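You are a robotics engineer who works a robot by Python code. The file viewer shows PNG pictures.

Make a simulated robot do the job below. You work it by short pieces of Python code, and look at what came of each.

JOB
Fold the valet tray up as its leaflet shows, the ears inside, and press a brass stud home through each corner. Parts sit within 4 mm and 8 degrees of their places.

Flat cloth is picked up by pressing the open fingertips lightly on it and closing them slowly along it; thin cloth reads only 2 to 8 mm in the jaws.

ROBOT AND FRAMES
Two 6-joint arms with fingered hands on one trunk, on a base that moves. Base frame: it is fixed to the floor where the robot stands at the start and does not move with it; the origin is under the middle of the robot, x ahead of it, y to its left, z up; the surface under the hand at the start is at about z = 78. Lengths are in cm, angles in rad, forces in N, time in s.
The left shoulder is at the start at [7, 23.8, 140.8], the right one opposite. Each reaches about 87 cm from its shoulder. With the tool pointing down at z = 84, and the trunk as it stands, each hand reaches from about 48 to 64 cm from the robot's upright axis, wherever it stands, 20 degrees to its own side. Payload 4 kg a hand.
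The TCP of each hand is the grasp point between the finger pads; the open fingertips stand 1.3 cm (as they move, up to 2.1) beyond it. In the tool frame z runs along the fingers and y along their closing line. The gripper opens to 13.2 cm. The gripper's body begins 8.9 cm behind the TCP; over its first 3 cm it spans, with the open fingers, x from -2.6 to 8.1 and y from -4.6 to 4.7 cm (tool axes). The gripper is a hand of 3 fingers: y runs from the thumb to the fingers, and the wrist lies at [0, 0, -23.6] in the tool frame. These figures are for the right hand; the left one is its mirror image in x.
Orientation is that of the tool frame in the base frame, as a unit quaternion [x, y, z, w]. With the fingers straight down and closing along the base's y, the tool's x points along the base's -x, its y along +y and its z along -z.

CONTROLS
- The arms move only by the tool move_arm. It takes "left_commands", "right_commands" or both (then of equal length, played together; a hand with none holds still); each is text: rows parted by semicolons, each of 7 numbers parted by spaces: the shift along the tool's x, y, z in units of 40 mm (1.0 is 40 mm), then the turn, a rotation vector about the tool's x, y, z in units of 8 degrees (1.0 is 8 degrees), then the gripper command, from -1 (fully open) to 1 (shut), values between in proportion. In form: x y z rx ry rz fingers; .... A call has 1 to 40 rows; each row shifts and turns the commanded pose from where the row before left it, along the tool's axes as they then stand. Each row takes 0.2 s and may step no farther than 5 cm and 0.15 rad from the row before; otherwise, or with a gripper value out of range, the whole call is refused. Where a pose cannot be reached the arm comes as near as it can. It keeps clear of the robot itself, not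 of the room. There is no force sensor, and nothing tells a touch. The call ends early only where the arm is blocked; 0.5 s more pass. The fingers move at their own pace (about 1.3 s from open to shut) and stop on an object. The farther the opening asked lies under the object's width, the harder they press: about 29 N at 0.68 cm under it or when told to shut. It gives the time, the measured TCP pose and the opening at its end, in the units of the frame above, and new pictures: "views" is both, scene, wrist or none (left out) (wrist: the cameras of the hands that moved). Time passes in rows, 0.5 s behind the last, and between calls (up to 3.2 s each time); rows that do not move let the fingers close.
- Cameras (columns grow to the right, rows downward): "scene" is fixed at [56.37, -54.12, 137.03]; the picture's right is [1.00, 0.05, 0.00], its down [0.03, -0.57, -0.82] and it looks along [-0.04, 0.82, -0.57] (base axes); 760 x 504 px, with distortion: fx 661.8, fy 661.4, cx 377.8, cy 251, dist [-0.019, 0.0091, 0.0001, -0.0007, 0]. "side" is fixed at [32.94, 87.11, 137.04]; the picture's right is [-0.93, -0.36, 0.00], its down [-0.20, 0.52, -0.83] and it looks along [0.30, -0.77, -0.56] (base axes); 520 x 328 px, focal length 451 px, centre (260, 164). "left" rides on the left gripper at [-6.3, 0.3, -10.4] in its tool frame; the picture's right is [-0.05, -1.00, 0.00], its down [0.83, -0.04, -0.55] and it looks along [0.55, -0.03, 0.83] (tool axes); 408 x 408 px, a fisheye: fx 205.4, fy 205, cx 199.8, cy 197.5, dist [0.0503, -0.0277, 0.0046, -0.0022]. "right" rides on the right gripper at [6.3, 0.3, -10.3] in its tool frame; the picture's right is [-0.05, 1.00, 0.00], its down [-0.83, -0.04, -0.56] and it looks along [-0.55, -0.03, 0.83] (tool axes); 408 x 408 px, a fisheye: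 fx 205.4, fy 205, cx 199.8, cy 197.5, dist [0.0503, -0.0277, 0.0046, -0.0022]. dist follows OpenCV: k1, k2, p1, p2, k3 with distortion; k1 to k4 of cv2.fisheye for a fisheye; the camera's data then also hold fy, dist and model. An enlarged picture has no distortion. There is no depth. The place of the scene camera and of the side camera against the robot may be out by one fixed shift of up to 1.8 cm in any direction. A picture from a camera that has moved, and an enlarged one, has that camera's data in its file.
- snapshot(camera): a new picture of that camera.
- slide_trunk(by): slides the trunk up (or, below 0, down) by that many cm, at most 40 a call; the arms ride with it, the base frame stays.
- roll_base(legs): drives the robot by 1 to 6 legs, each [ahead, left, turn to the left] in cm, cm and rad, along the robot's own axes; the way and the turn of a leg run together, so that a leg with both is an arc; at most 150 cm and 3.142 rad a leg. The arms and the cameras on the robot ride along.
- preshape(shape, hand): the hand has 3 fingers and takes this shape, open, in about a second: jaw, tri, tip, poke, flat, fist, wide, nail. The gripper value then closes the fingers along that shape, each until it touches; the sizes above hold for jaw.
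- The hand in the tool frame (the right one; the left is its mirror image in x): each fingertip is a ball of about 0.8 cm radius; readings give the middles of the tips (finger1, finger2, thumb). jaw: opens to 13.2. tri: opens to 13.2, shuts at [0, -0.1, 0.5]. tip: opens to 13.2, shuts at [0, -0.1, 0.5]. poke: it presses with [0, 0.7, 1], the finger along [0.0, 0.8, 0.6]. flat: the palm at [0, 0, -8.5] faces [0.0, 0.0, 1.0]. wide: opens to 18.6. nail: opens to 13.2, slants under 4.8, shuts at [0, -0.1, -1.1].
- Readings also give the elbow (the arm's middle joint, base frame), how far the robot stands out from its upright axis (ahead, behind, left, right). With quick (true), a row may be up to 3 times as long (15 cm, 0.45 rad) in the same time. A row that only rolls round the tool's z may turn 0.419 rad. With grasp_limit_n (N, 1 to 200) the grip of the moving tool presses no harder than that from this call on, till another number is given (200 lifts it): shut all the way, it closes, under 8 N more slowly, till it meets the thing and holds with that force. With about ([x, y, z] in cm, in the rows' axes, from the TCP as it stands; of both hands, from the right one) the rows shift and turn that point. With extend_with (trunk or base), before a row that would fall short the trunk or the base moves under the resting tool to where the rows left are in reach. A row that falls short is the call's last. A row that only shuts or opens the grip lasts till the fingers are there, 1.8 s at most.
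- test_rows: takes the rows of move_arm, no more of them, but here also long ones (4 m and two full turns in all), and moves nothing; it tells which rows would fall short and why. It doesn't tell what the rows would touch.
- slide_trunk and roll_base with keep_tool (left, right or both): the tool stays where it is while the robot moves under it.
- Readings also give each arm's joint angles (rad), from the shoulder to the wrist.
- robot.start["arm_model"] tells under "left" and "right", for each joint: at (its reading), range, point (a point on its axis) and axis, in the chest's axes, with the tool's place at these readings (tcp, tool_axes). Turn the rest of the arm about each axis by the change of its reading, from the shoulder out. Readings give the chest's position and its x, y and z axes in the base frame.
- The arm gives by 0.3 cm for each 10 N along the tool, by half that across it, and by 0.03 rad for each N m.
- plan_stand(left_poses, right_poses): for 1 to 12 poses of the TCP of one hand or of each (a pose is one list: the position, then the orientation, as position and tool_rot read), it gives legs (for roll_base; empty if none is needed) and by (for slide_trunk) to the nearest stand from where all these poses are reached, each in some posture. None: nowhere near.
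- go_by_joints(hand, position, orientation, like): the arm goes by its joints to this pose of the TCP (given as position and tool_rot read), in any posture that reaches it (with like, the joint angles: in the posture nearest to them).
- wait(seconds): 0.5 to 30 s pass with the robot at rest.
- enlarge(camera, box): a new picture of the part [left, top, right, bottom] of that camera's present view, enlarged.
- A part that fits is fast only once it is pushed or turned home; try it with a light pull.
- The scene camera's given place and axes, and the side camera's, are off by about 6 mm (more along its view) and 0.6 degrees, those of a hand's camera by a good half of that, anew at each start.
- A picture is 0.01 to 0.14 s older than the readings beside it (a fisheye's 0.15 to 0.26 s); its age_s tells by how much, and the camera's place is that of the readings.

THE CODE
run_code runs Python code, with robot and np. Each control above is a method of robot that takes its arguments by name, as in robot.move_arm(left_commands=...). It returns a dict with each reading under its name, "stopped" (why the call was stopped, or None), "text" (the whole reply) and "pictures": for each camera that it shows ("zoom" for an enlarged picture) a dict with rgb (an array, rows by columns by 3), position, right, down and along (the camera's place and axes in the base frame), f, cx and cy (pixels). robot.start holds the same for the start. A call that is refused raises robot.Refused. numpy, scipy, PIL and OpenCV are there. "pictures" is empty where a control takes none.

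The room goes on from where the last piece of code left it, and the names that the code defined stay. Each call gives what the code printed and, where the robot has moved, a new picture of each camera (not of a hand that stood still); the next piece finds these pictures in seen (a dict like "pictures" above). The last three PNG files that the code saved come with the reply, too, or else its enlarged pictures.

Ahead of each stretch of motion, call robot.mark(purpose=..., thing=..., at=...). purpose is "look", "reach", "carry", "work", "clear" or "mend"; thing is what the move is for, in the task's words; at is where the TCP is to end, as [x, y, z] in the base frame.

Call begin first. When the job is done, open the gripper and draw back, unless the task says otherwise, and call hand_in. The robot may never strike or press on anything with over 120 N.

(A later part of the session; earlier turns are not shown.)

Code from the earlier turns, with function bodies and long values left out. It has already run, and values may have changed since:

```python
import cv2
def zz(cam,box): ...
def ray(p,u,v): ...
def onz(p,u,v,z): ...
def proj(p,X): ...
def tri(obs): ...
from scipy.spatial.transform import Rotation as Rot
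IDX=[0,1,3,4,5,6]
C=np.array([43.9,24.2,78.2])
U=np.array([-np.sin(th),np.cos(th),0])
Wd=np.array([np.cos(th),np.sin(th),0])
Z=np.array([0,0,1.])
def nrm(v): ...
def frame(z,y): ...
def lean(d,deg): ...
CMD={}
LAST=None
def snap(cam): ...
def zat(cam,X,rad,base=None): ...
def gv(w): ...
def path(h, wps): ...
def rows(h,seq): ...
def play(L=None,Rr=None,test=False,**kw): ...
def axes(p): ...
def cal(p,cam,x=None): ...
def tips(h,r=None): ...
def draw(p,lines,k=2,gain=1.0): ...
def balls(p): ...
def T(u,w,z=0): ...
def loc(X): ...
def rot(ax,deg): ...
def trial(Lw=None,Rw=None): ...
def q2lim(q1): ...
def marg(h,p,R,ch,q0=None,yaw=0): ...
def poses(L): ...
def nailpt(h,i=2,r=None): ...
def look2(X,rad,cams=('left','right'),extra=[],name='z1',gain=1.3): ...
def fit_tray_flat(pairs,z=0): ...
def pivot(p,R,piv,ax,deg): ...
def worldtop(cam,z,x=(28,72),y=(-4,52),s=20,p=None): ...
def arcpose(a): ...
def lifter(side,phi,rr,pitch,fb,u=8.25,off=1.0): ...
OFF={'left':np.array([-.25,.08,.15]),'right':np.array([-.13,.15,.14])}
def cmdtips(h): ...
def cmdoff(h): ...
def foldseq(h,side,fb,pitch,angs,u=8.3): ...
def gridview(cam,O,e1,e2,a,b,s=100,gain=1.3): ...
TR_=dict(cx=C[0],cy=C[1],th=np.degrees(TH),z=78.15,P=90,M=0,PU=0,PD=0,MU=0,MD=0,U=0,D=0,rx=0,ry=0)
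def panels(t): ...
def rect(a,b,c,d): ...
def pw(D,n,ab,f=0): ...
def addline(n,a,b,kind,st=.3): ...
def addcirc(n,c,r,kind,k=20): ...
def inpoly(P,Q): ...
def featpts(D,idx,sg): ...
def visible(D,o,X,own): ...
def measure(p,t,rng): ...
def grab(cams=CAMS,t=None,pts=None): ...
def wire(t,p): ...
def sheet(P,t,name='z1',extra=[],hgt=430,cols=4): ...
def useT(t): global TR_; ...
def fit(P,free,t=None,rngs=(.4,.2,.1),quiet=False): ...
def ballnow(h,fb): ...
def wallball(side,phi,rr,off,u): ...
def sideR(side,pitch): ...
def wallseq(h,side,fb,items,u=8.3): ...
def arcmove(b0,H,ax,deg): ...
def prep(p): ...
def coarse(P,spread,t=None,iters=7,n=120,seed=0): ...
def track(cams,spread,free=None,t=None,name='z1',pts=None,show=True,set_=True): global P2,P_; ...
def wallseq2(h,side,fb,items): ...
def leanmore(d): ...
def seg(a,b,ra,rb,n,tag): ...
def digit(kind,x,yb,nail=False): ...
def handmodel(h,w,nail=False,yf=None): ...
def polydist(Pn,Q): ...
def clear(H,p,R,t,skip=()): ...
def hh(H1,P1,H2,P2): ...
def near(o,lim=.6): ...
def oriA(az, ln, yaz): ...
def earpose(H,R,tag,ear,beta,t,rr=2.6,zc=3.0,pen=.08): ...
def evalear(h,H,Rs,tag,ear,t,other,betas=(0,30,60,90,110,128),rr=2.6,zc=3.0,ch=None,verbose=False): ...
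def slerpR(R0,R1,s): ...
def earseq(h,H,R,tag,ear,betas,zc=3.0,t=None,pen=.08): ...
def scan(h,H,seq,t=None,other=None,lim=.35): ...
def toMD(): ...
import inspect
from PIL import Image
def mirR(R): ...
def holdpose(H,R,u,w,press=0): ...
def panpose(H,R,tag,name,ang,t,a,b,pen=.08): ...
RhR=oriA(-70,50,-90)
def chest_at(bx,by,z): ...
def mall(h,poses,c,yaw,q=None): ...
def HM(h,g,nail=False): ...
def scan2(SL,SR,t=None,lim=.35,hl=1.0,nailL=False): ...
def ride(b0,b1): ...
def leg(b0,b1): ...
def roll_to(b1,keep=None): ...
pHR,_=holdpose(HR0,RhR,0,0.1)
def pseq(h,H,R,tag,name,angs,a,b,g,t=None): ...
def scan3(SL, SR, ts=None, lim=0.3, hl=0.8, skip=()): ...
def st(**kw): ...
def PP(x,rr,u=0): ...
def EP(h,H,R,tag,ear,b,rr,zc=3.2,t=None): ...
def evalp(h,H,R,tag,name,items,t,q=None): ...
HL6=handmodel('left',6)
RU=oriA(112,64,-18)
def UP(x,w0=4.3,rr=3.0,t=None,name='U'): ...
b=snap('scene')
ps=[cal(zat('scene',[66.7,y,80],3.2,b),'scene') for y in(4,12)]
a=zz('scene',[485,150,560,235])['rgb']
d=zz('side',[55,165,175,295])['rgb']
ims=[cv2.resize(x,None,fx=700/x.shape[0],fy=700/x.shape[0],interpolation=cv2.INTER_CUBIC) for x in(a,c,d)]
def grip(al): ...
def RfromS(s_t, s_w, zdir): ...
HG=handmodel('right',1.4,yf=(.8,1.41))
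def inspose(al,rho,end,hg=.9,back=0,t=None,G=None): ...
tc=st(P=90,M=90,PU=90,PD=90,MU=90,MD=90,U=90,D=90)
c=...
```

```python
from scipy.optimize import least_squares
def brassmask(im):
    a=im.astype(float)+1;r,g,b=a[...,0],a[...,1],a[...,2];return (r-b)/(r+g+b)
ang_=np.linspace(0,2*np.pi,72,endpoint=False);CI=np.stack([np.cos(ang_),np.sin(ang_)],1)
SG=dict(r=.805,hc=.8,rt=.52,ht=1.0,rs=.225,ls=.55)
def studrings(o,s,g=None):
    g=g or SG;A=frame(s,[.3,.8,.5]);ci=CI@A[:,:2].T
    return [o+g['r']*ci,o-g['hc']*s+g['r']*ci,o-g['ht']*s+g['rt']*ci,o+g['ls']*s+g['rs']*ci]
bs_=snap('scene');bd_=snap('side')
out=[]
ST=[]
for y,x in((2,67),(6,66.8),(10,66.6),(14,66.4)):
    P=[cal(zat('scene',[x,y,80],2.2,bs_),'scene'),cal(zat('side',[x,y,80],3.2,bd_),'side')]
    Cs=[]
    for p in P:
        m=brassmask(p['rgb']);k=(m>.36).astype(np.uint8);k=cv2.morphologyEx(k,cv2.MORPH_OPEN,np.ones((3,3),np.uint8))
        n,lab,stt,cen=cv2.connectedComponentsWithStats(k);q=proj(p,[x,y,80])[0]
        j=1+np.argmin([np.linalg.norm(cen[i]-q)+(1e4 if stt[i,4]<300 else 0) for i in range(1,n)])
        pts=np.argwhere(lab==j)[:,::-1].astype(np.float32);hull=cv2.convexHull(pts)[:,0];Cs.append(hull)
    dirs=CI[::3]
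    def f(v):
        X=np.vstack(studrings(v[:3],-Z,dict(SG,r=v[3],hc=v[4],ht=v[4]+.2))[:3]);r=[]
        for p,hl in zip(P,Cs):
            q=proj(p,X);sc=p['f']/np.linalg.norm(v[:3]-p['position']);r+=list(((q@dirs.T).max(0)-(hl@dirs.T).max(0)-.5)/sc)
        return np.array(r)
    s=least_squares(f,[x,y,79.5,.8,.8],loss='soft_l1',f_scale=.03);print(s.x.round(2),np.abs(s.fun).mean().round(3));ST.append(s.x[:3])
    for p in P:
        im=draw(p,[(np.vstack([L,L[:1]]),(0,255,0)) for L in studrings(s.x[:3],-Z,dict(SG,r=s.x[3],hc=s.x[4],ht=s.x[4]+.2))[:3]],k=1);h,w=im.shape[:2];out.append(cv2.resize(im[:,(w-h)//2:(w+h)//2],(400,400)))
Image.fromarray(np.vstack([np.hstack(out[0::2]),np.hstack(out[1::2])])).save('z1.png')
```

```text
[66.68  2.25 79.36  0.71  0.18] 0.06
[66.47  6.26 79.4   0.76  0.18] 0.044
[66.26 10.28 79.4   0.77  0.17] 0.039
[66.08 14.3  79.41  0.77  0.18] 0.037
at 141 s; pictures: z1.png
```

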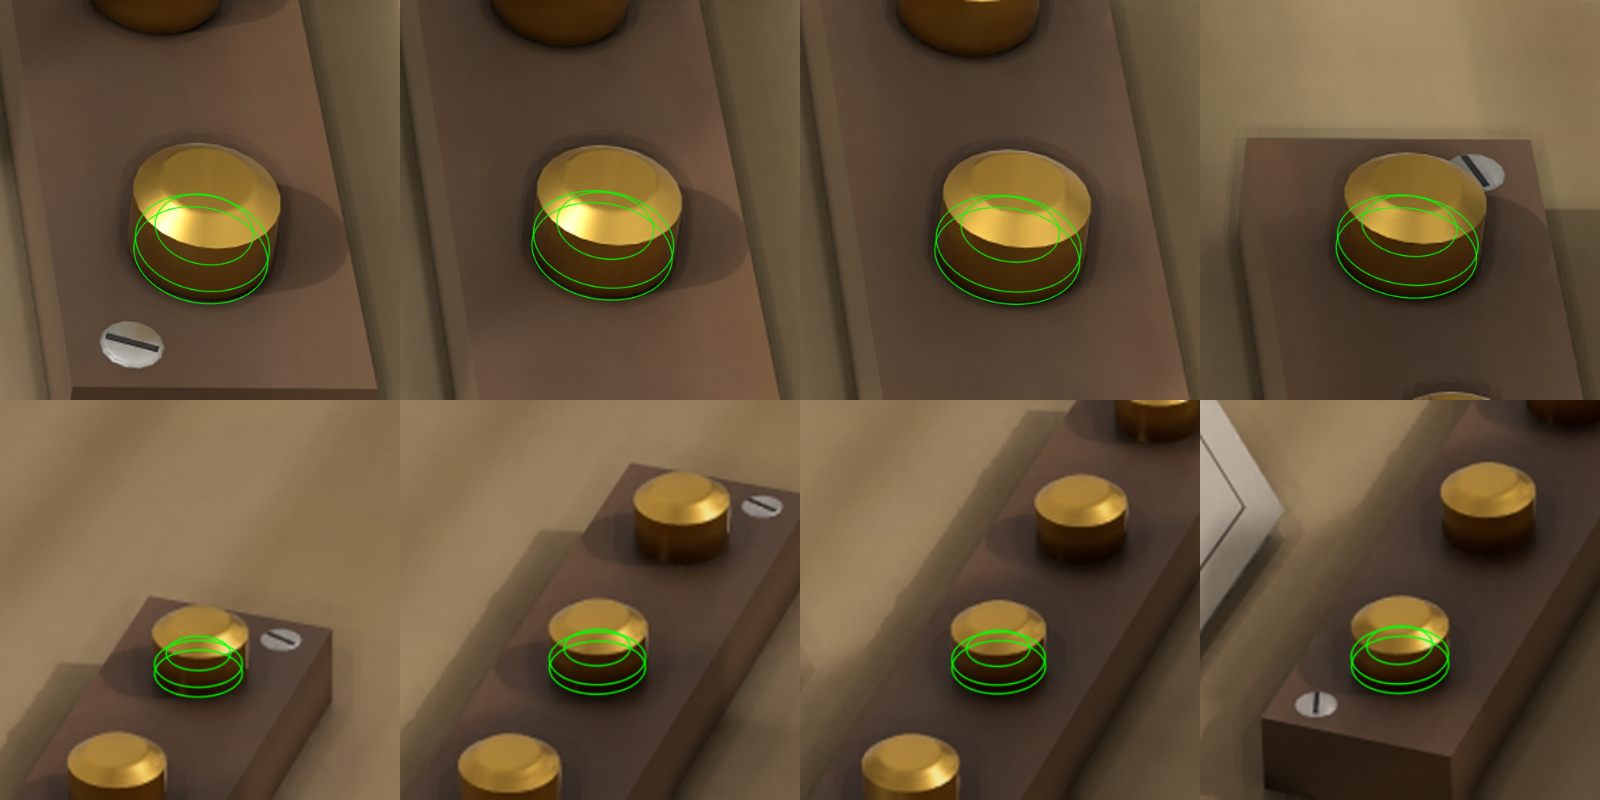

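```python
from scipy.ndimage import gaussian_filter,map_coordinates
def edgefind(p,q,nq,rng):
    if 'sm' not in p: p['sm']=gaussian_filter(np.sqrt(p['rgb'].astype(float)),(1.0,1.0,0))
    ts=np.arange(-rng,rng+.01,.5);Q=q[:,None]+ts[None,:,None]*nq[:,None]
    V=np.stack([map_coordinates(p['sm'][...,c],[Q[...,1],Q[...,0]],order=1,mode='nearest') for c in range(3)],-1)
    g=np.linalg.norm(np.gradient(V,axis=1),axis=2);k=np.argmax(g*np.exp(-(ts/rng)**2*.7),1);kk=np.clip(k,1,len(ts)-2);i=np.arange(len(q))
    a,b,c=g[i,kk-1],g[i,kk],g[i,kk+1];d=np.clip(.5*(a-c)/np.minimum(a-2*b+c,-1e-9),-1,1)
    return q+(ts[kk]+.5*d)[:,None]*nq,g[i,k]*(k==kk)
def ringpts(o,s,g,cam,which):
    A=frame(s,o-cam);e=CI[:,0:1]*A[:,1]+CI[:,1:2]*A[:,0];near_=CI[:,0]<-.25   # e: radial; near_: on the camera's side
    L=[]
    if 'sh' in which: L.append((o-g['hc']*s+g['r']*e,CI[:,0]<.55))
    if 'bot' in which: L.append((o+g['r']*e,near_))
    return L
def fitrack(x0,P,free_g=True):
    v=np.r_[x0,SG['r'],SG['hc']]
    for rng in(.2,.1,.06):
        M=[]
        for p in P:
            sc=p['f']/np.linalg.norm(v[:3]-p['position'])
            for j,(X,k) in enumerate(ringpts(v[:3],-Z,dict(SG,r=v[3],hc=v[4]),p['position'],('sh','bot'))):
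                q=proj(p,X);tg=np.roll(q,-1,0)-np.roll(q,1,0);nq=np.stack([tg[:,1],-tg[:,0]],1);nq/=np.linalg.norm(nq,axis=1)[:,None]
                e,g=edgefind(p,q,nq,rng*sc);M.append((p,j,k&(g>.04),e,nq,sc))
        def f(v):
            r=[]
            for p,j,k,e,nq,sc in M:
                X=ringpts(v[:3],-Z,dict(SG,r=v[3],hc=v[4]),p['position'],('sh','bot'))[j][0];r+=list((((proj(p,X)-e)*nq).sum(1)/sc)[k]*(1 if j==0 else .4))
            return np.r_[r,(v[3]-SG['r'])*(.1 if free_g else 30),(v[4]-SG['hc'])*(.1 if free_g else 30)]
        s=least_squares(f,v,loss='soft_l1',f_scale=.02);v=s.x
    return v,np.median(abs(s.fun))
out=[];ST2=[]
for x0 in ST:
    P=[cal(zat('scene',x0+.5*Z,2.2,bs_),'scene'),cal(zat('side',x0+.5*Z,3.2,bd_),'side')]
    v,e=fitrack(x0,P);print(v.round(2),round(e,3));ST2.append(v[:3])
    for p in P:
        im=draw(p,[(np.vstack([L,L[:1]]),(0,255,0)) for L in studrings(v[:3],-Z,dict(SG,r=v[3],hc=v[4],ht=v[4]+.2))[:3]],k=1);h,w=im.shape[:2];out.append(cv2.resize(im[:,(w-h)//2:(w+h)//2],(400,400)))
Image.fromarray(np.vstack([np.hstack(out[0::2]),np.hstack(out[1::2])])).save('z1.png')
```

```text
[66.65  2.29 79.41  0.77  0.77] 0.013
[66.46  6.3  79.41  0.78  0.77] 0.01
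[66.27 10.29 79.41  0.78  0.77] 0.012
[66.09 14.29 79.4   0.78  0.78] 0.011
at 141 s; pictures: z1.png
```

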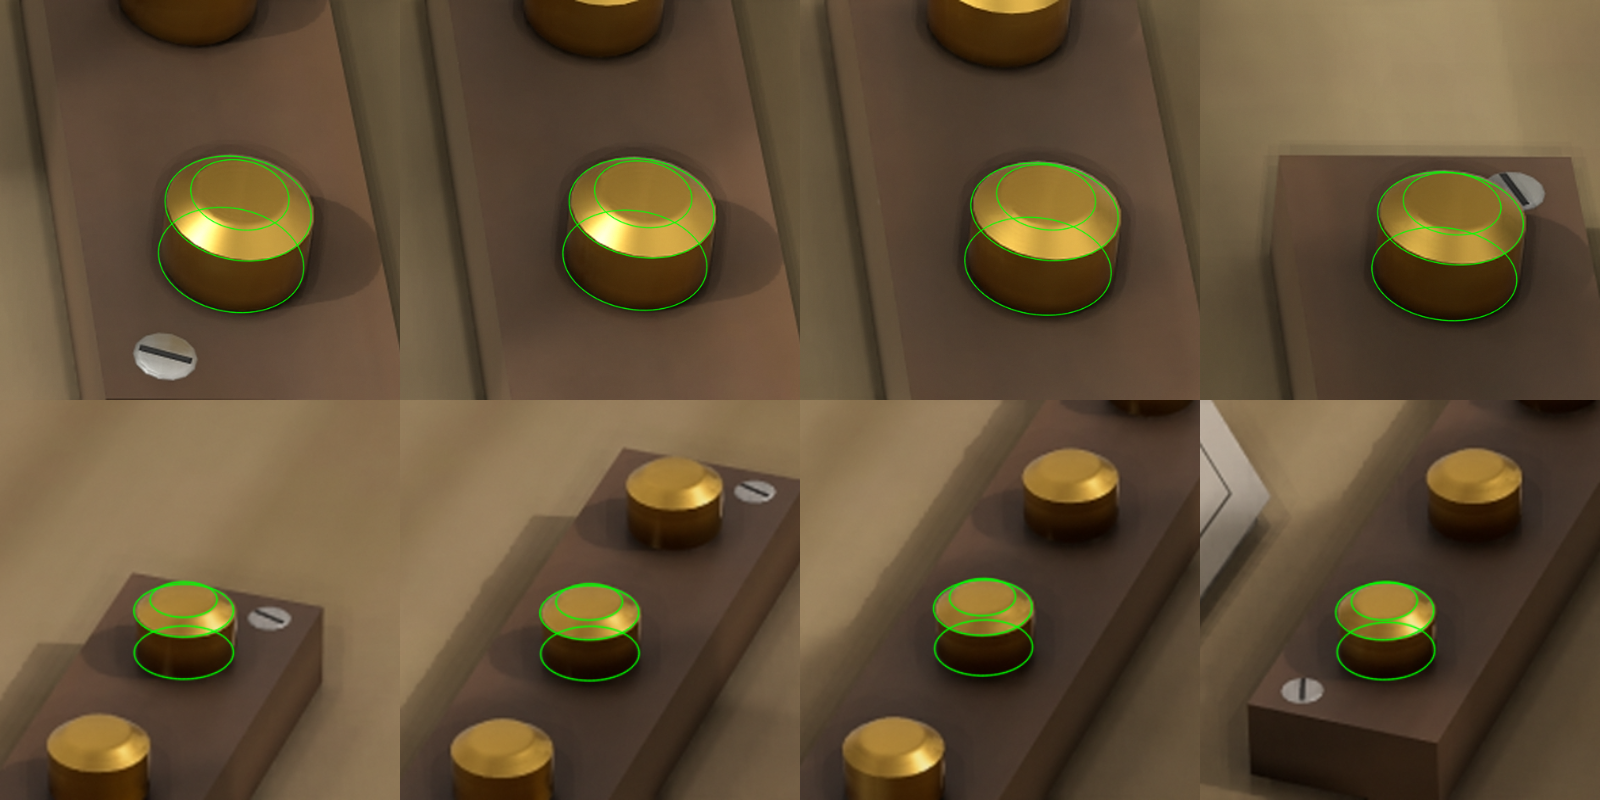

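```python
SG.update(r=.79,hc=.78);ST=[np.array(x) for x in ST2]
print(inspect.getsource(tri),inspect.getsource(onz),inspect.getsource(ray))
S_=cal(bs_,'scene');D_=cal(bd_,'side')
P=[cal(zat('scene',[59,9,79.5],4,bs_),'scene'),cal(zat('side',[59,9,79.5],4,bd_),'side'),cal(zat('scene',[70.5,10,79],4,bs_),'scene'),cal(zat('side',[70.5,10,79],6,bd_),'side')]
Image.fromarray(np.vstack([np.hstack([P[0]['rgb'],P[2]['rgb']]),np.hstack([cv2.resize(P[1]['rgb'],(760,479)),cv2.resize(P[3]['rgb'],(760,479))])])).save('z1.png')
```

```text
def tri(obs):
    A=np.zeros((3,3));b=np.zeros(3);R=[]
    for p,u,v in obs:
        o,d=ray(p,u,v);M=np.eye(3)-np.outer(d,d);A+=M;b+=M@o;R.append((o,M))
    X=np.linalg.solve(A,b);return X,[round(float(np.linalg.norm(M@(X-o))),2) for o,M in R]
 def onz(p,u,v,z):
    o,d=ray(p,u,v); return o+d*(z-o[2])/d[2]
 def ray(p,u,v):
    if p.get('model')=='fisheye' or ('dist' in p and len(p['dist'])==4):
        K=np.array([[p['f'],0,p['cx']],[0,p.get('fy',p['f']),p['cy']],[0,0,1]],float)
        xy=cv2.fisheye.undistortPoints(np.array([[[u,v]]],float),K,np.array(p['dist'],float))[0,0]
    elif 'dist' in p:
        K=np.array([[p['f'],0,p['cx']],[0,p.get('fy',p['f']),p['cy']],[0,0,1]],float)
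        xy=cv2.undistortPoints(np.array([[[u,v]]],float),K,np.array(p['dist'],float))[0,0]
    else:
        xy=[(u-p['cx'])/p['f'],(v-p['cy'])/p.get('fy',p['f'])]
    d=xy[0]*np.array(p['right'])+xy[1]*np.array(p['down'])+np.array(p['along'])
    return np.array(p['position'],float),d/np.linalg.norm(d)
at 141 s; pictures: z1.png
```

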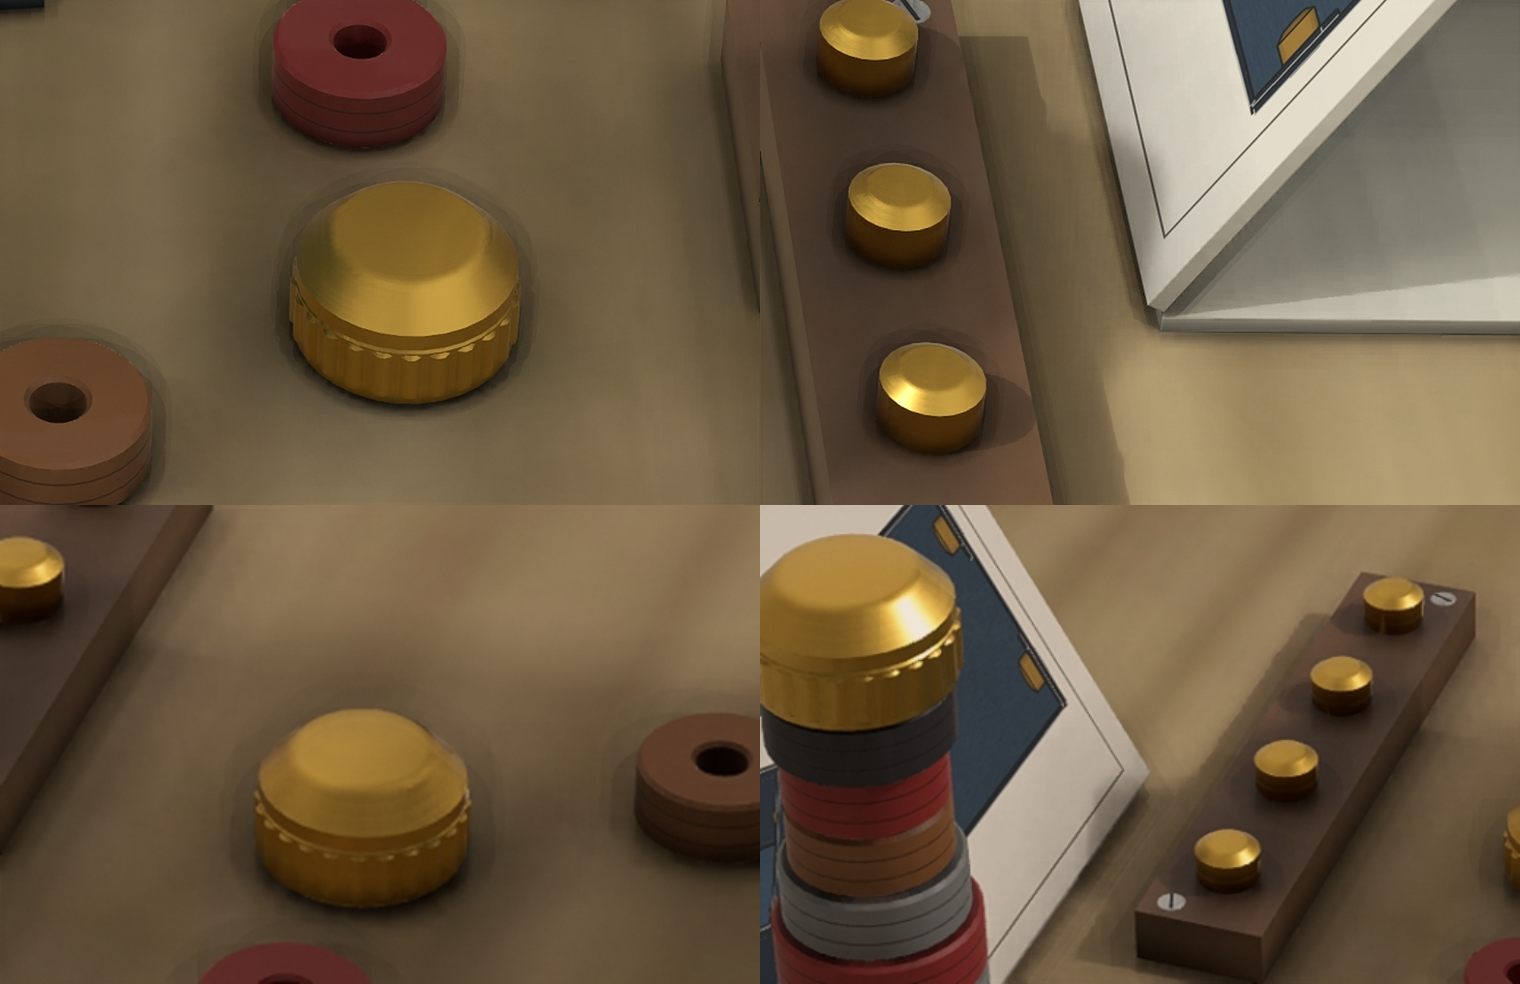

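```python
k=520/760
cap,e1=tri([(P[0],407,230),(P[1],362*k,(750-505)*k)]);cor,e2=tri([(P[2],1147-760,303),(P[3],(1149-760)*k,(772-505)*k)]);top,e3=tri([(S_,677,167),(D_,160,52)])
print(cap.round(2),e1,cor.round(2),e2,top.round(2),e3)
LEAF=(cor,nrm(top-cor))
CYL=[(cap[0],cap[1],1.8,cap[2]-.9),(cap[0],cap[1],1.1,cap[2]),(56.5,27.7,1.7,79.3),(58,20.7,1.5,79.3),(58.3,15.1,1.5,79.3),(53.5,6.3,1.5,79.3),(51.1,43.4,1.5,79.3),(43.7,45.3,1.7,79.3),(64.7,24,1.8,79.3),(63.5,36.5,4.2,101)]
def envclear(H,p,R,studs=()):
    X=H[0]@R.T+p;o={}
    def put(n,d): d=d-H[1];k=np.argmin(d);o[n]=min(o.get(n,(9,'')),(round(float(d[k]),2),str(H[2][k])))
    for i,(x,y,r,zt) in enumerate(CYL): put('cap' if i<2 else 'tower' if i==9 else 'wash',np.hypot(np.maximum(np.hypot(X[:,0]-x,X[:,1]-y)-r,0),np.maximum(X[:,2]-zt,0)))
    for j in studs: put('stud%d'%j,np.hypot(np.maximum(np.hypot(*(X[:,:2]-ST[j][:2]).T)-.8,0),np.maximum(X[:,2]-80.35,0)))
    a=nrm(ST[3]-ST[0]);b=np.cross(a,Z);Y=X-(ST[0]+ST[3])/2;put('rack',np.sqrt(np.maximum(abs(Y@a)-8.1,0)**2+np.maximum(abs(Y@b)-1.55,0)**2+np.maximum(X[:,2]-79.41,0)**2))
    c,u_=LEAF;w_=nrm(a-u_*(a@u_));n_=np.cross(u_,w_);n_*=-np.sign(n_[0]);Y=X-c;put('leaf',np.hypot(np.maximum(Y@n_,0),np.maximum(-(Y@w_),0)))
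    put('table',np.where(X[:,0]>34.1-.046*X[:,1]-H[1],X[:,2]-78.05,9));return o
def pickpose(o,hd,al=21,hg=.9):
    c,s,v=grip(al);a=np.radians(hd);R=RfromS(s,-Z,[np.cos(a),np.sin(a),0]);return o-R@(c+hg*s),R
HG2=handmodel('right',2.8)
for j in range(4):
    for hd in(15,30,45,60,75):
        p,R=pickpose(ST[j],hd);c=envclear(HG2,p,R,range(j+1,4));c.pop('rack');print(j,hd,near(c,.9),(p-23.6*R[:,2]).round(1))
```

```text
[59.    9.31 80.05] [0.01, 0.01] [70.19  9.9  78.55] [0.02, 0.02] [ 84.75  10.59 104.53] [0.34, 0.34]
0 15 {'stud1': (0.05, 'Tnail')} [45.1 -3.2 89.4]
0 30 {'stud1': (0.37, 'Tnail')} [47.3 -8.6 89.4]
0 45 {} [ 50.7 -13.2  89.4]
0 60 {} [ 55.3 -16.8  89.4]
0 75 {} [ 60.6 -19.1  89.4]
1 15 {'cap': (-0.21, 'Tprox'), 'stud2': (0.05, 'Tnail')} [44.9  0.8 89.4]
1 30 {'cap': (-0.11, 'Tprox'), 'stud2': (0.36, 'Tnail')} [47.1 -4.6 89.4]
1 45 {} [50.5 -9.2 89.4]
1 60 {} [ 55.1 -12.8  89.4]
1 75 {} [ 60.4 -15.1  89.4]
2 15 {'wash': (0.77, 'Tprox'), 'stud3': (0.05, 'Tnail')} [44.7  4.8 89.4]
2 30 {'cap': (0.39, 'Tprox'), 'stud3': (0.37, 'Tnail')} [46.9 -0.6 89.4]
2 45 {'cap': (-0.32, 'Tprox')} [50.4 -5.2 89.4]
2 60 {'cap': (-0.31, 'Tprox')} [54.9 -8.8 89.4]
2 75 {'cap': (0.83, 'Tmid')} [ 60.3 -11.1  89.4]
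3 15 {} [44.5  8.8 89.4]
3 30 {'wash': (0.42, 'Tprox')} [46.7  3.4 89.4]
3 45 {'wash': (0.42, 'Tprox')} [50.2 -1.2 89.4]
3 60 {'cap': (0.51, 'Tprox')} [54.7 -4.8 89.4]
3 75 {'cap': (0.06, 'Tprox')} [60.1 -7.1 89.4]
at 141 s; pictures: none, as the robot has not moved
```

```python
import itertools
def shiftP(ps,d): return [(p+d,R) for p,R in ps]
RCL=frame(lean(Wd,64),-U);clampP=[(T(0,4.5,2.45),RCL)]
V1=[inspose(21,45,1)];V2=[inspose(21,47,-1)]
PK=[pickpose(ST[j],hd) for j,hd in((0,45),(1,48),(2,74),(3,55))]
ULp=[(panpose(HL6,RU,'f-1','U',a,TR_,4.2,3.0)[0],RU) for a in(-12,90)]
qR0=np.array([.2,-.1,0,1.3,.7,-1.6,0]);qL0=np.array([-.2,0,0,1.8,1.1,-1.3,1.9])
def q7(q,v): q=q.copy();q[6]=v;return q
out=[]
for yt in(11,14,17):
  d=np.array([.3,yt-TR_['cy'],0])
  for bx,yw,z in itertools.product((-2,3),(5,14),(128.7,122)):
    for off in(4,6):
      by=yt+off-(40.8-bx)*np.tan(np.radians(yw));c=chest_at(bx,by,z);y=np.radians(yw)
      v=(mall('right',shiftP([(pHR,RhR)],d),c,y,qR0),mall('right',shiftP(V1,d),c,y,q7(qR0,1.5)),mall('right',shiftP(V2,d),c,y,q7(qR0,-1.5)),*[mall('right',[pk],c,y,qR0) for pk in PK],mall('left',shiftP(clampP,d),c,y,q7(qL0,0)),mall('left',shiftP(ULp,d),c,y,qL0))
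      out.append((min(v),yt,bx,round(by,1),yw,z,off,v))
for o in sorted(out,reverse=True)[:14]: print(o)
```

```text
(-0.03, 17, -2, np.float64(12.3), 14, 128.7, 6, (0.17, 0.01, -0.01, 0.46, 0.39, 0.14, 0.27, 0.07, -0.03))
(-0.03, 14, -2, np.float64(9.3), 14, 128.7, 6, (0.17, 0.01, -0.01, 0.4, 0.33, 0.15, 0.21, 0.07, -0.03))
(-0.03, 11, -2, np.float64(6.3), 14, 128.7, 6, (0.17, 0.01, -0.01, 0.33, 0.27, 0.12, 0.16, 0.07, -0.03))
(-0.06, 17, 3, np.float64(13.6), 14, 128.7, 6, (0.17, -0.02, -0.04, 0.5, 0.43, 0.43, 0.28, 0.05, -0.06))
(-0.06, 14, 3, np.float64(10.6), 14, 128.7, 6, (0.17, -0.02, -0.04, 0.43, 0.35, 0.38, 0.21, 0.05, -0.06))
(-0.06, 11, 3, np.float64(7.6), 14, 128.7, 6, (0.17, -0.02, -0.04, 0.36, 0.28, 0.33, 0.15, 0.05, -0.06))
(-0.07, 17, -2, np.float64(10.3), 14, 128.7, 4, (0.11, -0.04, -0.07, 0.42, 0.35, 0.15, 0.23, 0.11, 0.05))
(-0.07, 14, -2, np.float64(7.3), 14, 128.7, 4, (0.11, -0.04, -0.07, 0.35, 0.29, 0.13, 0.18, 0.11, 0.05))
(-0.07, 11, -2, np.float64(4.3), 14, 128.7, 4, (0.11, -0.04, -0.07, 0.29, 0.23, 0.07, 0.13, 0.11, 0.05))
(-0.09, 17, 3, np.float64(17.7), 5, 128.7, 4, (0.1, -0.03, -0.07, 0.41, 0.34, 0.31, 0.2, 0.1, -0.09))
(-0.09, 14, 3, np.float64(14.7), 5, 128.7, 4, (0.1, -0.03, -0.07, 0.34, 0.27, 0.34, 0.14, 0.1, -0.09))
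(-0.09, 11, 3, np.float64(11.7), 5, 128.7, 4, (0.1, -0.03, -0.07, 0.28, 0.21, 0.3, 0.08, 0.1, -0.09))
(-0.1, 17, -2, np.float64(12.3), 14, 122, 6, (0.16, -0.1, -0.05, 0.52, 0.44, 0.48, 0.28, 0.05, -0.09))
(-0.1, 14, -2, np.float64(9.3), 14, 122, 6, (0.16, -0.1, -0.05, 0.44, 0.36, 0.42, 0.22, 0.05, -0.09))
at 141 s; pictures: none, as the robot has not moved
```

```python
b0=np.array(LAST['robot x, y, heading']);bROT=np.array([-2,9.0,np.radians(39)]);back=ride(bROT,b0)
Rp=frame(-Z,-Wd);pp=T(0,-5.75,3.0)
cE=np.array([40.8,14.0,C[2]])
def rotseq(p0,R0,c0,c1,n=23,ang=180,g=1):
    s=np.linspace(0,1,n+1)[1:];v=np.minimum(np.minimum(np.arange(1,n+1)/2.5,(n+1-np.arange(1,n+1))/2.5),1);s=np.cumsum(v)/v.sum()
    return [(c0+(c1-c0)*x+rot(Z,ang*x)@(p0-c0),rot(Z,ang*x)@R0,g) for x in s]
RS=rotseq(pp,Rp,C,cE,24)
c=chest_at(*bROT[:2],128.7);q=q7(qR0,2)
for p,R,g in [(pp+5*Z,Rp,0)]+RS[::4]+[RS[-1],(RS[-1][0]+4*Z,RS[-1][1],0)]:
    m,q=marg('right',p,R,c,q,bROT[2]);print(round(m,2),q[IDX].round(2))
print(near(clear(HM('right',gv(4)),pp,Rp,TR_),1))
```

```text
-0.14 [-0.09 -0.1   2.15 -0.13 -2.01  2.05]
0.05 [-0.08 -0.05  2.01 -0.05 -1.93  2.04]
0.05 [-0.01  0.03  1.94  0.03 -1.93  1.54]
0.06 [ 0.06  0.02  1.86  0.02 -1.92  0.98]
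0.07 [ 0.09 -0.03  1.81 -0.03 -1.91  0.4 ]
0.05 [ 0.08 -0.11  1.82 -0.12 -1.91 -0.18]
-0.04 [ 0.02 -0.2   1.89 -0.21 -1.9  -0.78]
-0.08 [-0.04 -0.24  1.94 -0.26 -1.9  -1.11]
-0.01 [-0.   -0.28  2.03 -0.31 -2.01 -1.16]
{}
at 141 s; pictures: none, as the robot has not moved
```

```python
for bR in([-8,30,9],[-8,31.5,9],[-7,21,22],[-7,8,36],[-10,30,9]):
    c=chest_at(*bR[:2],128.7);q=q7(qR0,2);ms=[]
    for p,R,g in [(pp+4.5*Z,Rp,0)]+RS[::4]+[RS[-1],(RS[-1][0]+4*Z,RS[-1][1],0)]:
        m,q=marg('right',p,R,c,q,np.radians(bR[2]));ms.append(round(float(m),2))
    print(bR,ms,q[IDX].round(2))
```

```text
[-8, 30, 9] [-0.04, 0.09, 0.12, 0.11, 0.07, 0.01, -0.03, -0.04, -0.06] [ 0.2  -0.22  1.79 -0.23 -1.99 -1.6 ]
[-8, 31.5, 9] [-0.04, 0.09, 0.11, 0.14, 0.1, 0.04, 0.01, 0.01, -0.03] [ 0.19 -0.17  1.81 -0.18 -2.   -1.59]
[-7, 21, 22] [-0.1, 0.06, 0.08, 0.1, 0.11, 0.05, -0.0, -0.02, -0.02] [ 0.11 -0.2   1.91 -0.23 -2.01 -1.39]
[-7, 8, 36] [-0.09, 0.06, 0.08, 0.1, 0.12, 0.07, 0.0, -0.03, -0.05] [ 0.17 -0.21  1.83 -0.23 -2.   -1.13]
[-10, 30, 9] [-0.03, 0.11, 0.14, 0.14, 0.09, 0.04, -0.01, -0.01, -0.03] [ 0.26 -0.19  1.72 -0.2  -1.98 -1.57]
at 141 s; pictures: none, as the robot has not moved
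```

```python
bROT=np.array([-9,31.6,np.radians(9)]);back=ride(bROT,b0);cE=np.array([40.8,13.7,C[2]])
Rhov=frame(lean(U,14),-Wd);hov=back(pp+4.3*Z+.5*U,Rhov)
rel=[UP(a,4.2,rr,TR_) for a,rr in((80,2.8),(64,3.0),(48,3.1))]
WL=[(1,rel[0],None,None),(1,rel[1],None,None),(1,rel[2],None,None),(3,rel[2]+1.0*U+3*Wd+1*Z,None,None)]
pR,RR=CMD['right']
WR=[(3,None,None,None),(3,pR+4.2*Z-1.2*Wd,None,None),(4,pR+7.5*Z-5*Wd,slerpR(RR,hov[1],.2),None),(13,hov[0]-OFF['right'],hov[1],gv(4.5))]
print(np.degrees(Rot.from_matrix(RR.T@hov[1]).magnitude()),hov[0].round(1))
SL,SR=path('left',WL),path('right',WR)
w=scan3(SL[2:],SR[2:],st(U=58),lim=.5,skip=[('B','f')]);print(w,trial(WL,WR))
```

```text
106.94468609226737 [43.5 -3.2 85.6]
0 {'l': {'U': (0.45, 'f-1ball')}, 'r': {'B': (0.36, 'Tnail'), 'M': (0.32, 'f-1prox'), 'table': (-0.35, 'f-1nail')}} (5.87, 'Tnail', 'Tprox')
Traceback (most recent call last):
  File "code119", line 10, in <module>
    w=scan3(SL[2:],SR[2:],st(U=58),lim=.5,skip=[('B','f')]);print(w,trial(WL,WR))
                                                                    ~~~~~^^^^^^^
  File "code19", line 21, in trial
    t=robot.test_rows(**a)['text']
      ~~~~~~~~~~~~~~~^^^^^
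Refused: give rows for one hand, or as many for the one as for the other
at 141 s; pictures: none, as the robot has not moved
```

```python
def test2(SL=None,SR=None):
    S={h:list(s) for h,s in(('left',SL),('right',SR)) if s};n=max(map(len,S.values()))
    t=robot.test_rows(**{h+'_commands':rows(h,s+[s[-1]]*(n-len(s))) for h,s in S.items()})['text']
    if not t.startswith('every'): print(t[:900])
    return t.startswith('every')
if test2(SL,SR):
    robot.mark(purpose='reach',thing='right long side of the valet tray (to turn the tray)',at=(pp+4.3*Z).round(1).tolist())
    r=play(SL,SR)
    r=roll_to(bROT)
    t=track(('scene','side','right'),dict(cx=.15,cy=.15,th=1,U=5,M=2),['cx','cy','th','P','M','PU','PD','MU','MD','U','D'],st(U=58))
```

```text
t 146.1 stopped None base [-6.32, 13.23, 0.158] chest [-5.9, 13.69, 128.72]
left [29.23 25.4  84.55] err [0.37 0.47 0.11] rot [0.2 0.3 0.1] w 5.9 [[-1.22, 3.69, 0.49], [1.25, 3.68, 0.51], [0.06, -3.89, 0.38]] [-0.304, 0.115, 0.0, 1.899, 1.201, -1.347, 2.028]
right [43.58 -3.17 85.53] err [0.29 0.37 0.27] rot [ 0.1  0.1 -0.1] w 4.37 [[1.23, 3.03, 0.68], [-1.22, 3.01, 0.52], [-0.08, -3.21, 0.42]] [0.04, 0.026, 0.0, 2.004, 0.023, -1.799, 1.611]
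t 148.0 stopped None base [-8.94, 31.76, 0.158] chest [-8.8, 32.06, 128.76]
left [26.4  43.61 84.62] err [0.16 0.15 0.18] rot [0.2 0.5 0.1] w 5.94 [[-1.22, 3.69, 0.49], [1.25, 3.68, 0.51], [0.06, -3.89, 0.38]] [-0.304, 0.115, 0.0, 1.899, 1.203, -1.347, 2.028]
right [40.98 15.28 85.57] err [0.31 0.29 0.31] rot [-0.   0.2  0. ] w 4.37 [[1.23, 3.03, 0.68], [-1.22, 3.01, 0.52], [-0.08, -3.21, 0.42]] [0.04, 0.023, 0.0, 2.002, 0.017, -1.799, 1.607]
left [0.2  0.46 0.22] (array([0.18, 0.09, 0.17]), array([-0.03,  0.06,  0.  ]))
right [0.23 0.31 0.29] (array([0.27, 0.1 , 0.27]), array([0.04, 0.19, 0.04]))
{'cx': 40.71, 'cy': 20.81, 'th': 97.41, 'P': 89.93, 'M': 84.77, 'PU': 89.18, 'PD': 86.37, 'MU': 87.64, 'MD': 88.42, 'U': 54.09, 'D': 1.33} {'P': 310, 'M': 307, 'U': 295, 'D': 416, 'PU': 8, 'MU': 52, 'PD': 87, 'MD': 43} med res mm 0.11 {'right': [0.18, -0.08, -0.0], 'scene': [-0.01, 0.05, 0.12], 'side': [0.01, -0.05, -0.01]}
at 148 s; pictures: scene, right, left, side, z1.png
```

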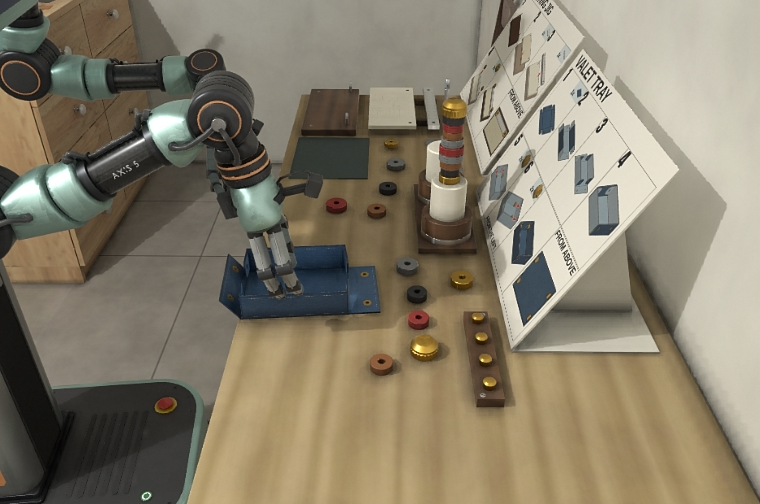

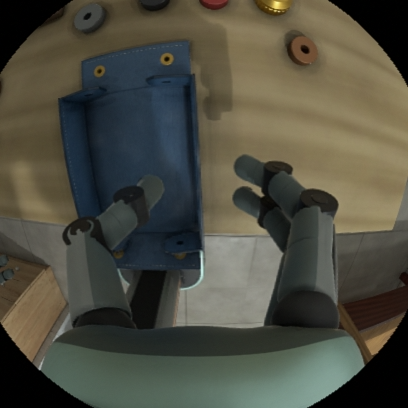

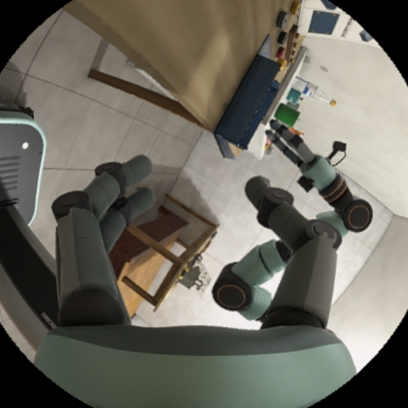

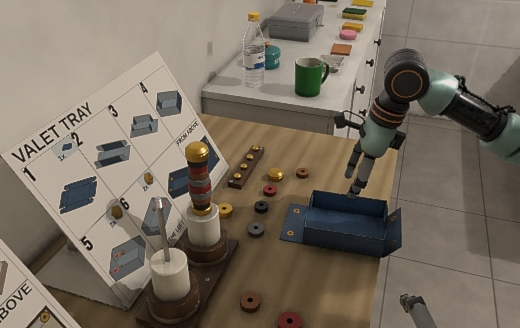

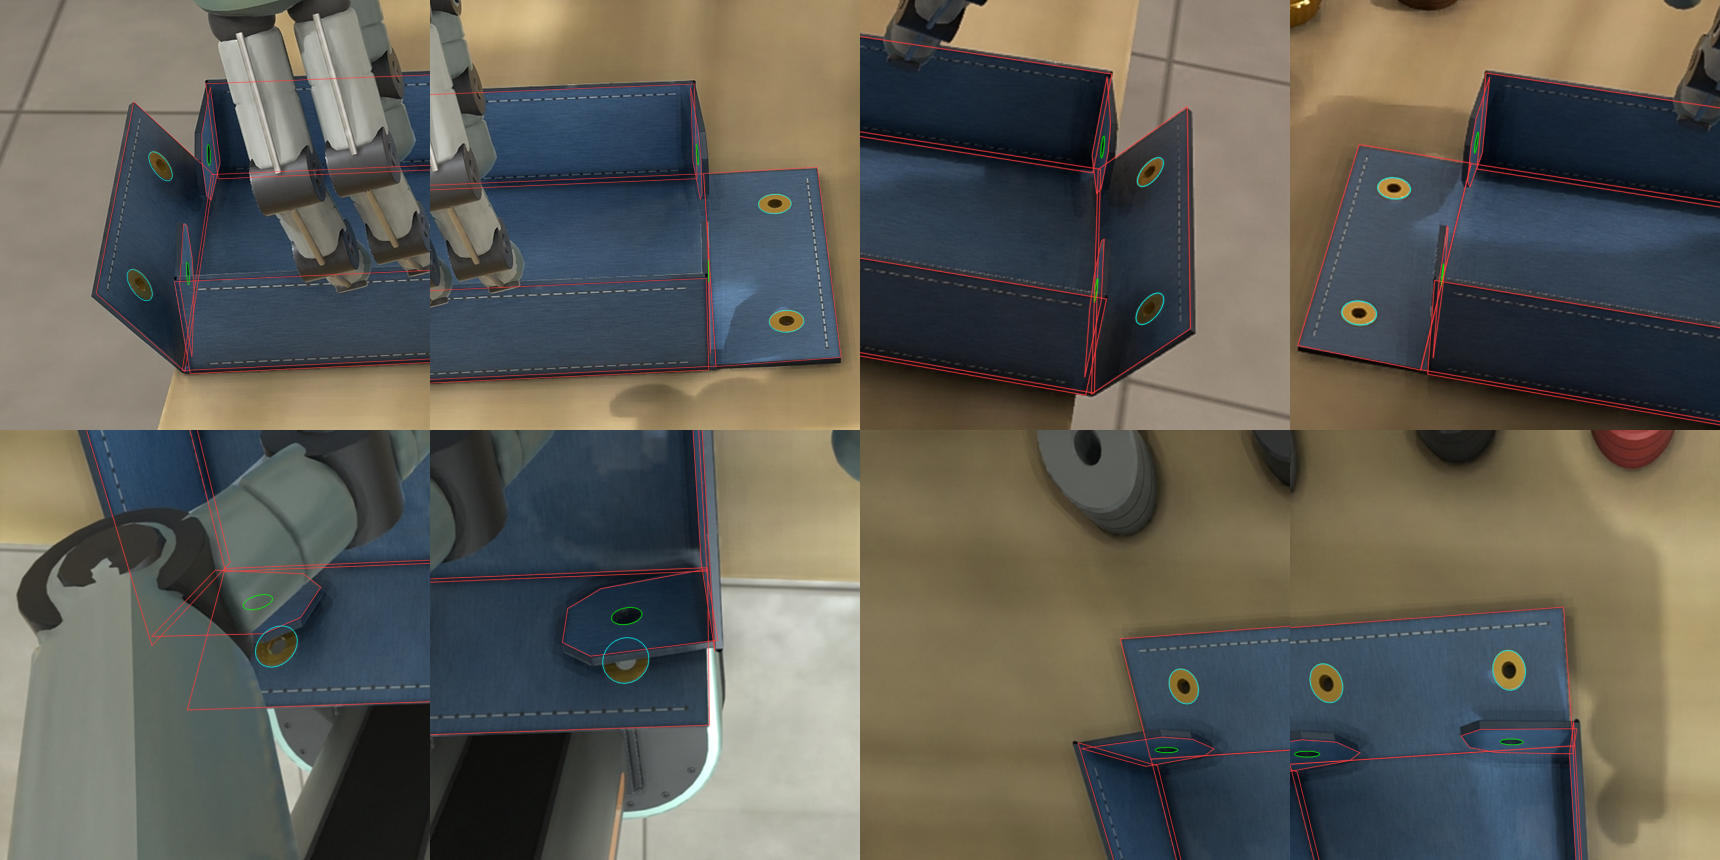

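```python
OFF['right']=np.array([.28,.2,.29])
Rp=frame(-Z,-Wd);pp=T(0,-5.73,3.1)
WR=[(4,pp-OFF['right'],Rp,gv(2.2)),(2,None,None,gv(.6)),(1,None,None,1)]
SR=path('right',WR);w=scan3(None,SR[:4],lim=.5);print(w)
if w>.3 and test2(None,SR):
    robot.mark(purpose='reach',thing='right long side of the valet tray (to turn the tray)',at=pp.round(1).tolist())
    r=play(None,SR,grasp_limit_n=12)
    t=track(('scene','side','right'),dict(cx=.15,cy=.15,th=1,U=2,M=3),['cx','cy','th','P','M','PU','PD','MU','MD','U','D'])
    print(loc(tips('right')),cmdoff('right'))
```

```text
0.85
t 151.2 stopped None base [-8.94, 31.77, 0.158] chest [-8.58, 31.84, 128.67]
left [26.62 43.64 84.62] err [0.38 0.18 0.18] rot [0.2 0.5 0.1] w 5.94 [[-1.22, 3.69, 0.49], [1.25, 3.68, 0.51], [0.06, -3.89, 0.38]] [-0.304, 0.115, 0.0, 1.899, 1.201, -1.347, 2.028]
right [41.56 14.89 81.28] err [ 0.39 -0.04  0.22] rot [-0.   0.2  0. ] w 0.0 [[1.25, 0.75, 0.44], [-1.22, 0.7, 0.48], [-0.01, -0.83, 0.34]] [0.194, 0.026, 0.0, 1.698, 0.028, -1.897, 1.604]
{'cx': 40.71, 'cy': 20.74, 'th': 97.5, 'P': 89.64, 'M': 86.35, 'PU': 71.54, 'PD': 86.37, 'MU': 86.85, 'MD': 88.42, 'U': 54.64, 'D': 1.36} {'P': 370, 'PU': 8, 'M': 237, 'U': 251, 'D': 452, 'MU': 63} med res mm 0.14 {'right': [-0.04, 0.15, -0.09], 'scene': [0.0, 0.03, 0.09], 'side': [0.0, -0.01, 0.07]}
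[[-1.32 -6.66  2.58]
 [ 1.15 -6.6   2.55]
 [-0.07 -5.08  2.69]] (array([0.23, 0.11, 0.19]), array([ 0.16, -0.15,  0.03]))
at 151 s; pictures: scene, right, side, z1.png
```

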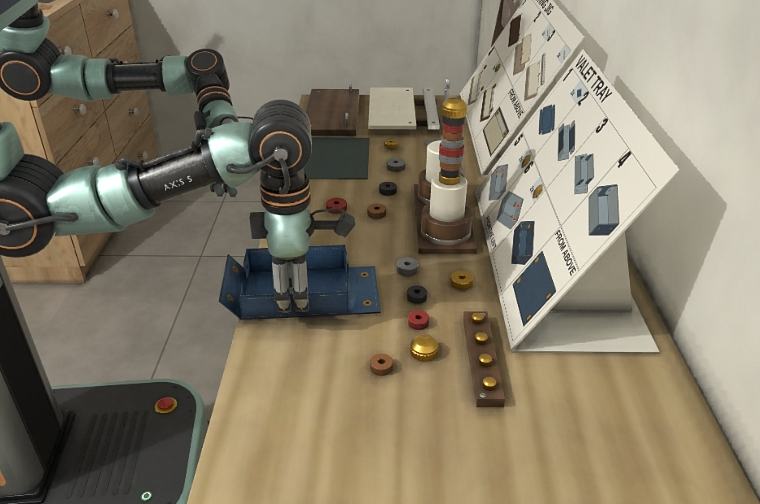

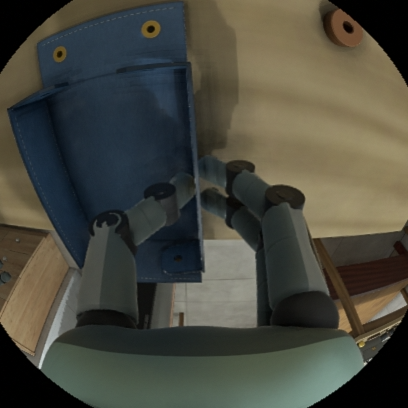

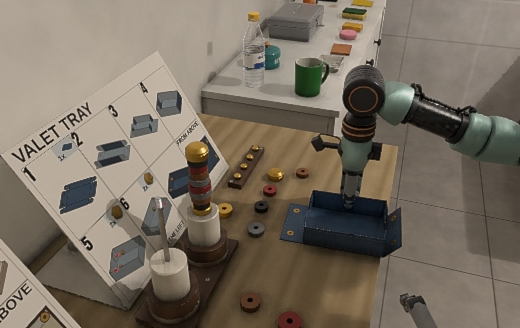

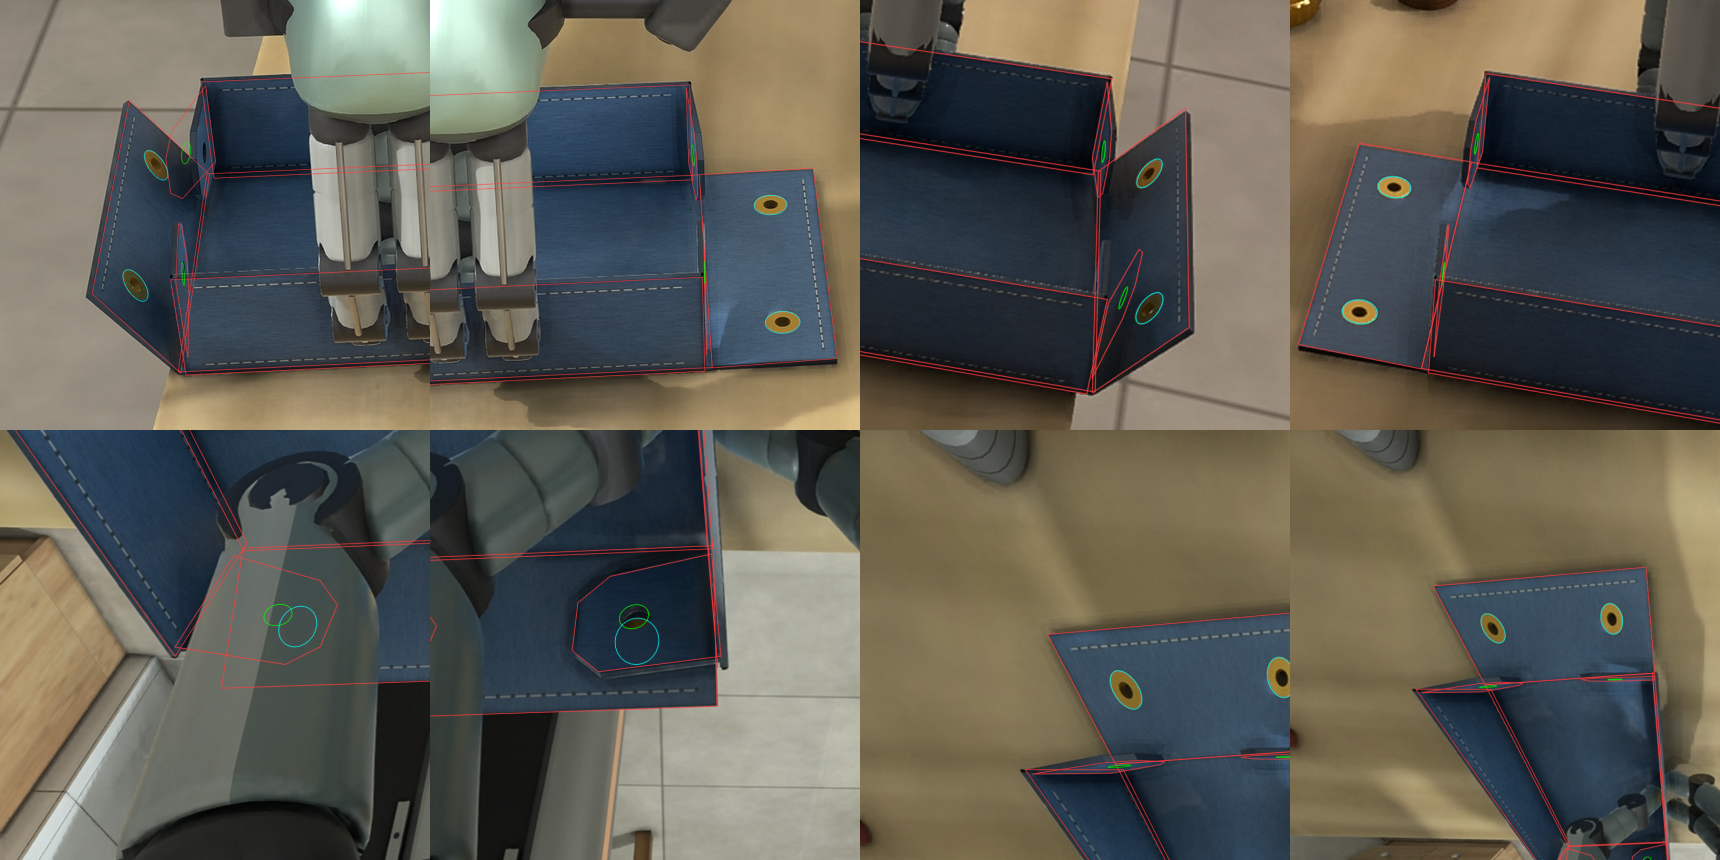

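```python
TR_['PU']=89.2
cE=np.array([40.7,13.7,C[2]]);p0,R0=CMD['right']
RS=rotseq(p0+OFF['right'],R0,C,cE,24)
SR=[(p-OFF['right']+.2*Z*min(1,(i+1)/1.)*(1 if i<23 else .3),R,1) for i,(p,R,g) in enumerate(RS)]
SR=[(p0+.15*Z,R0,1)]+SR
if test2(None,SR):
    robot.mark(purpose='carry',thing='valet tray (turn it half round)',at=RS[-1][0].round(1).tolist())
    r=play(None,SR)
    def flip(t,c):
        n=dict(t);n.update(cx=c[0],cy=c[1],P=t['M'],M=t['P'],U=t['D'],D=t['U'],PU=t['MD'],PD=t['MU'],MU=t['PD'],MD=t['PU']);return n
    t=track(('scene','side','right'),dict(cx=.3,cy=.3,th=2,D=2,P=3),['cx','cy','th','P','M','U','D'],flip(TR_,cE))
    print(loc(tips('right')),cmdoff('right'))
```

```text
t 156.6 stopped None base [-8.94, 31.77, 0.158] chest [-8.61, 31.86, 128.67]
left [26.6  43.66 84.63] err [0.36 0.2  0.19] rot [0.2 0.3 0.1] w 5.94 [[-1.22, 3.69, 0.49], [1.25, 3.68, 0.51], [0.06, -3.89, 0.38]] [-0.304, 0.115, 0.0, 1.899, 1.203, -1.347, 2.028]
right [40.1  19.24 81.51] err [0.42 0.13 0.39] rot [-0.1 -0.   0.2] w 0.0 [[1.25, 0.75, 0.44], [-1.22, 0.7, 0.48], [-0.02, -0.69, 0.49]] [0.169, -0.122, 0.0, 1.728, -0.129, -1.895, -1.562]
{'cx': 40.65, 'cy': 13.53, 'th': 96.96, 'P': 80.93, 'M': 88.96, 'U': 1.72, 'D': 53.57} {'P': 237, 'M': 324, 'U': 502, 'D': 279, 'PD': 31, 'MD': 2} med res mm 0.19 {'right': [0.11, 0.13, -0.05], 'scene': [-0.02, -0.06, 0.02], 'side': [0.03, 0.01, 0.1]}
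[[ 1.11  6.47  2.82]
 [-1.36  6.45  2.78]
 [-0.18  5.05  2.77]] (array([0.32, 0.04, 0.28]), array([0.1 , 0.09, 0.11]))
at 157 s; pictures: scene, right, side, z1.png
```

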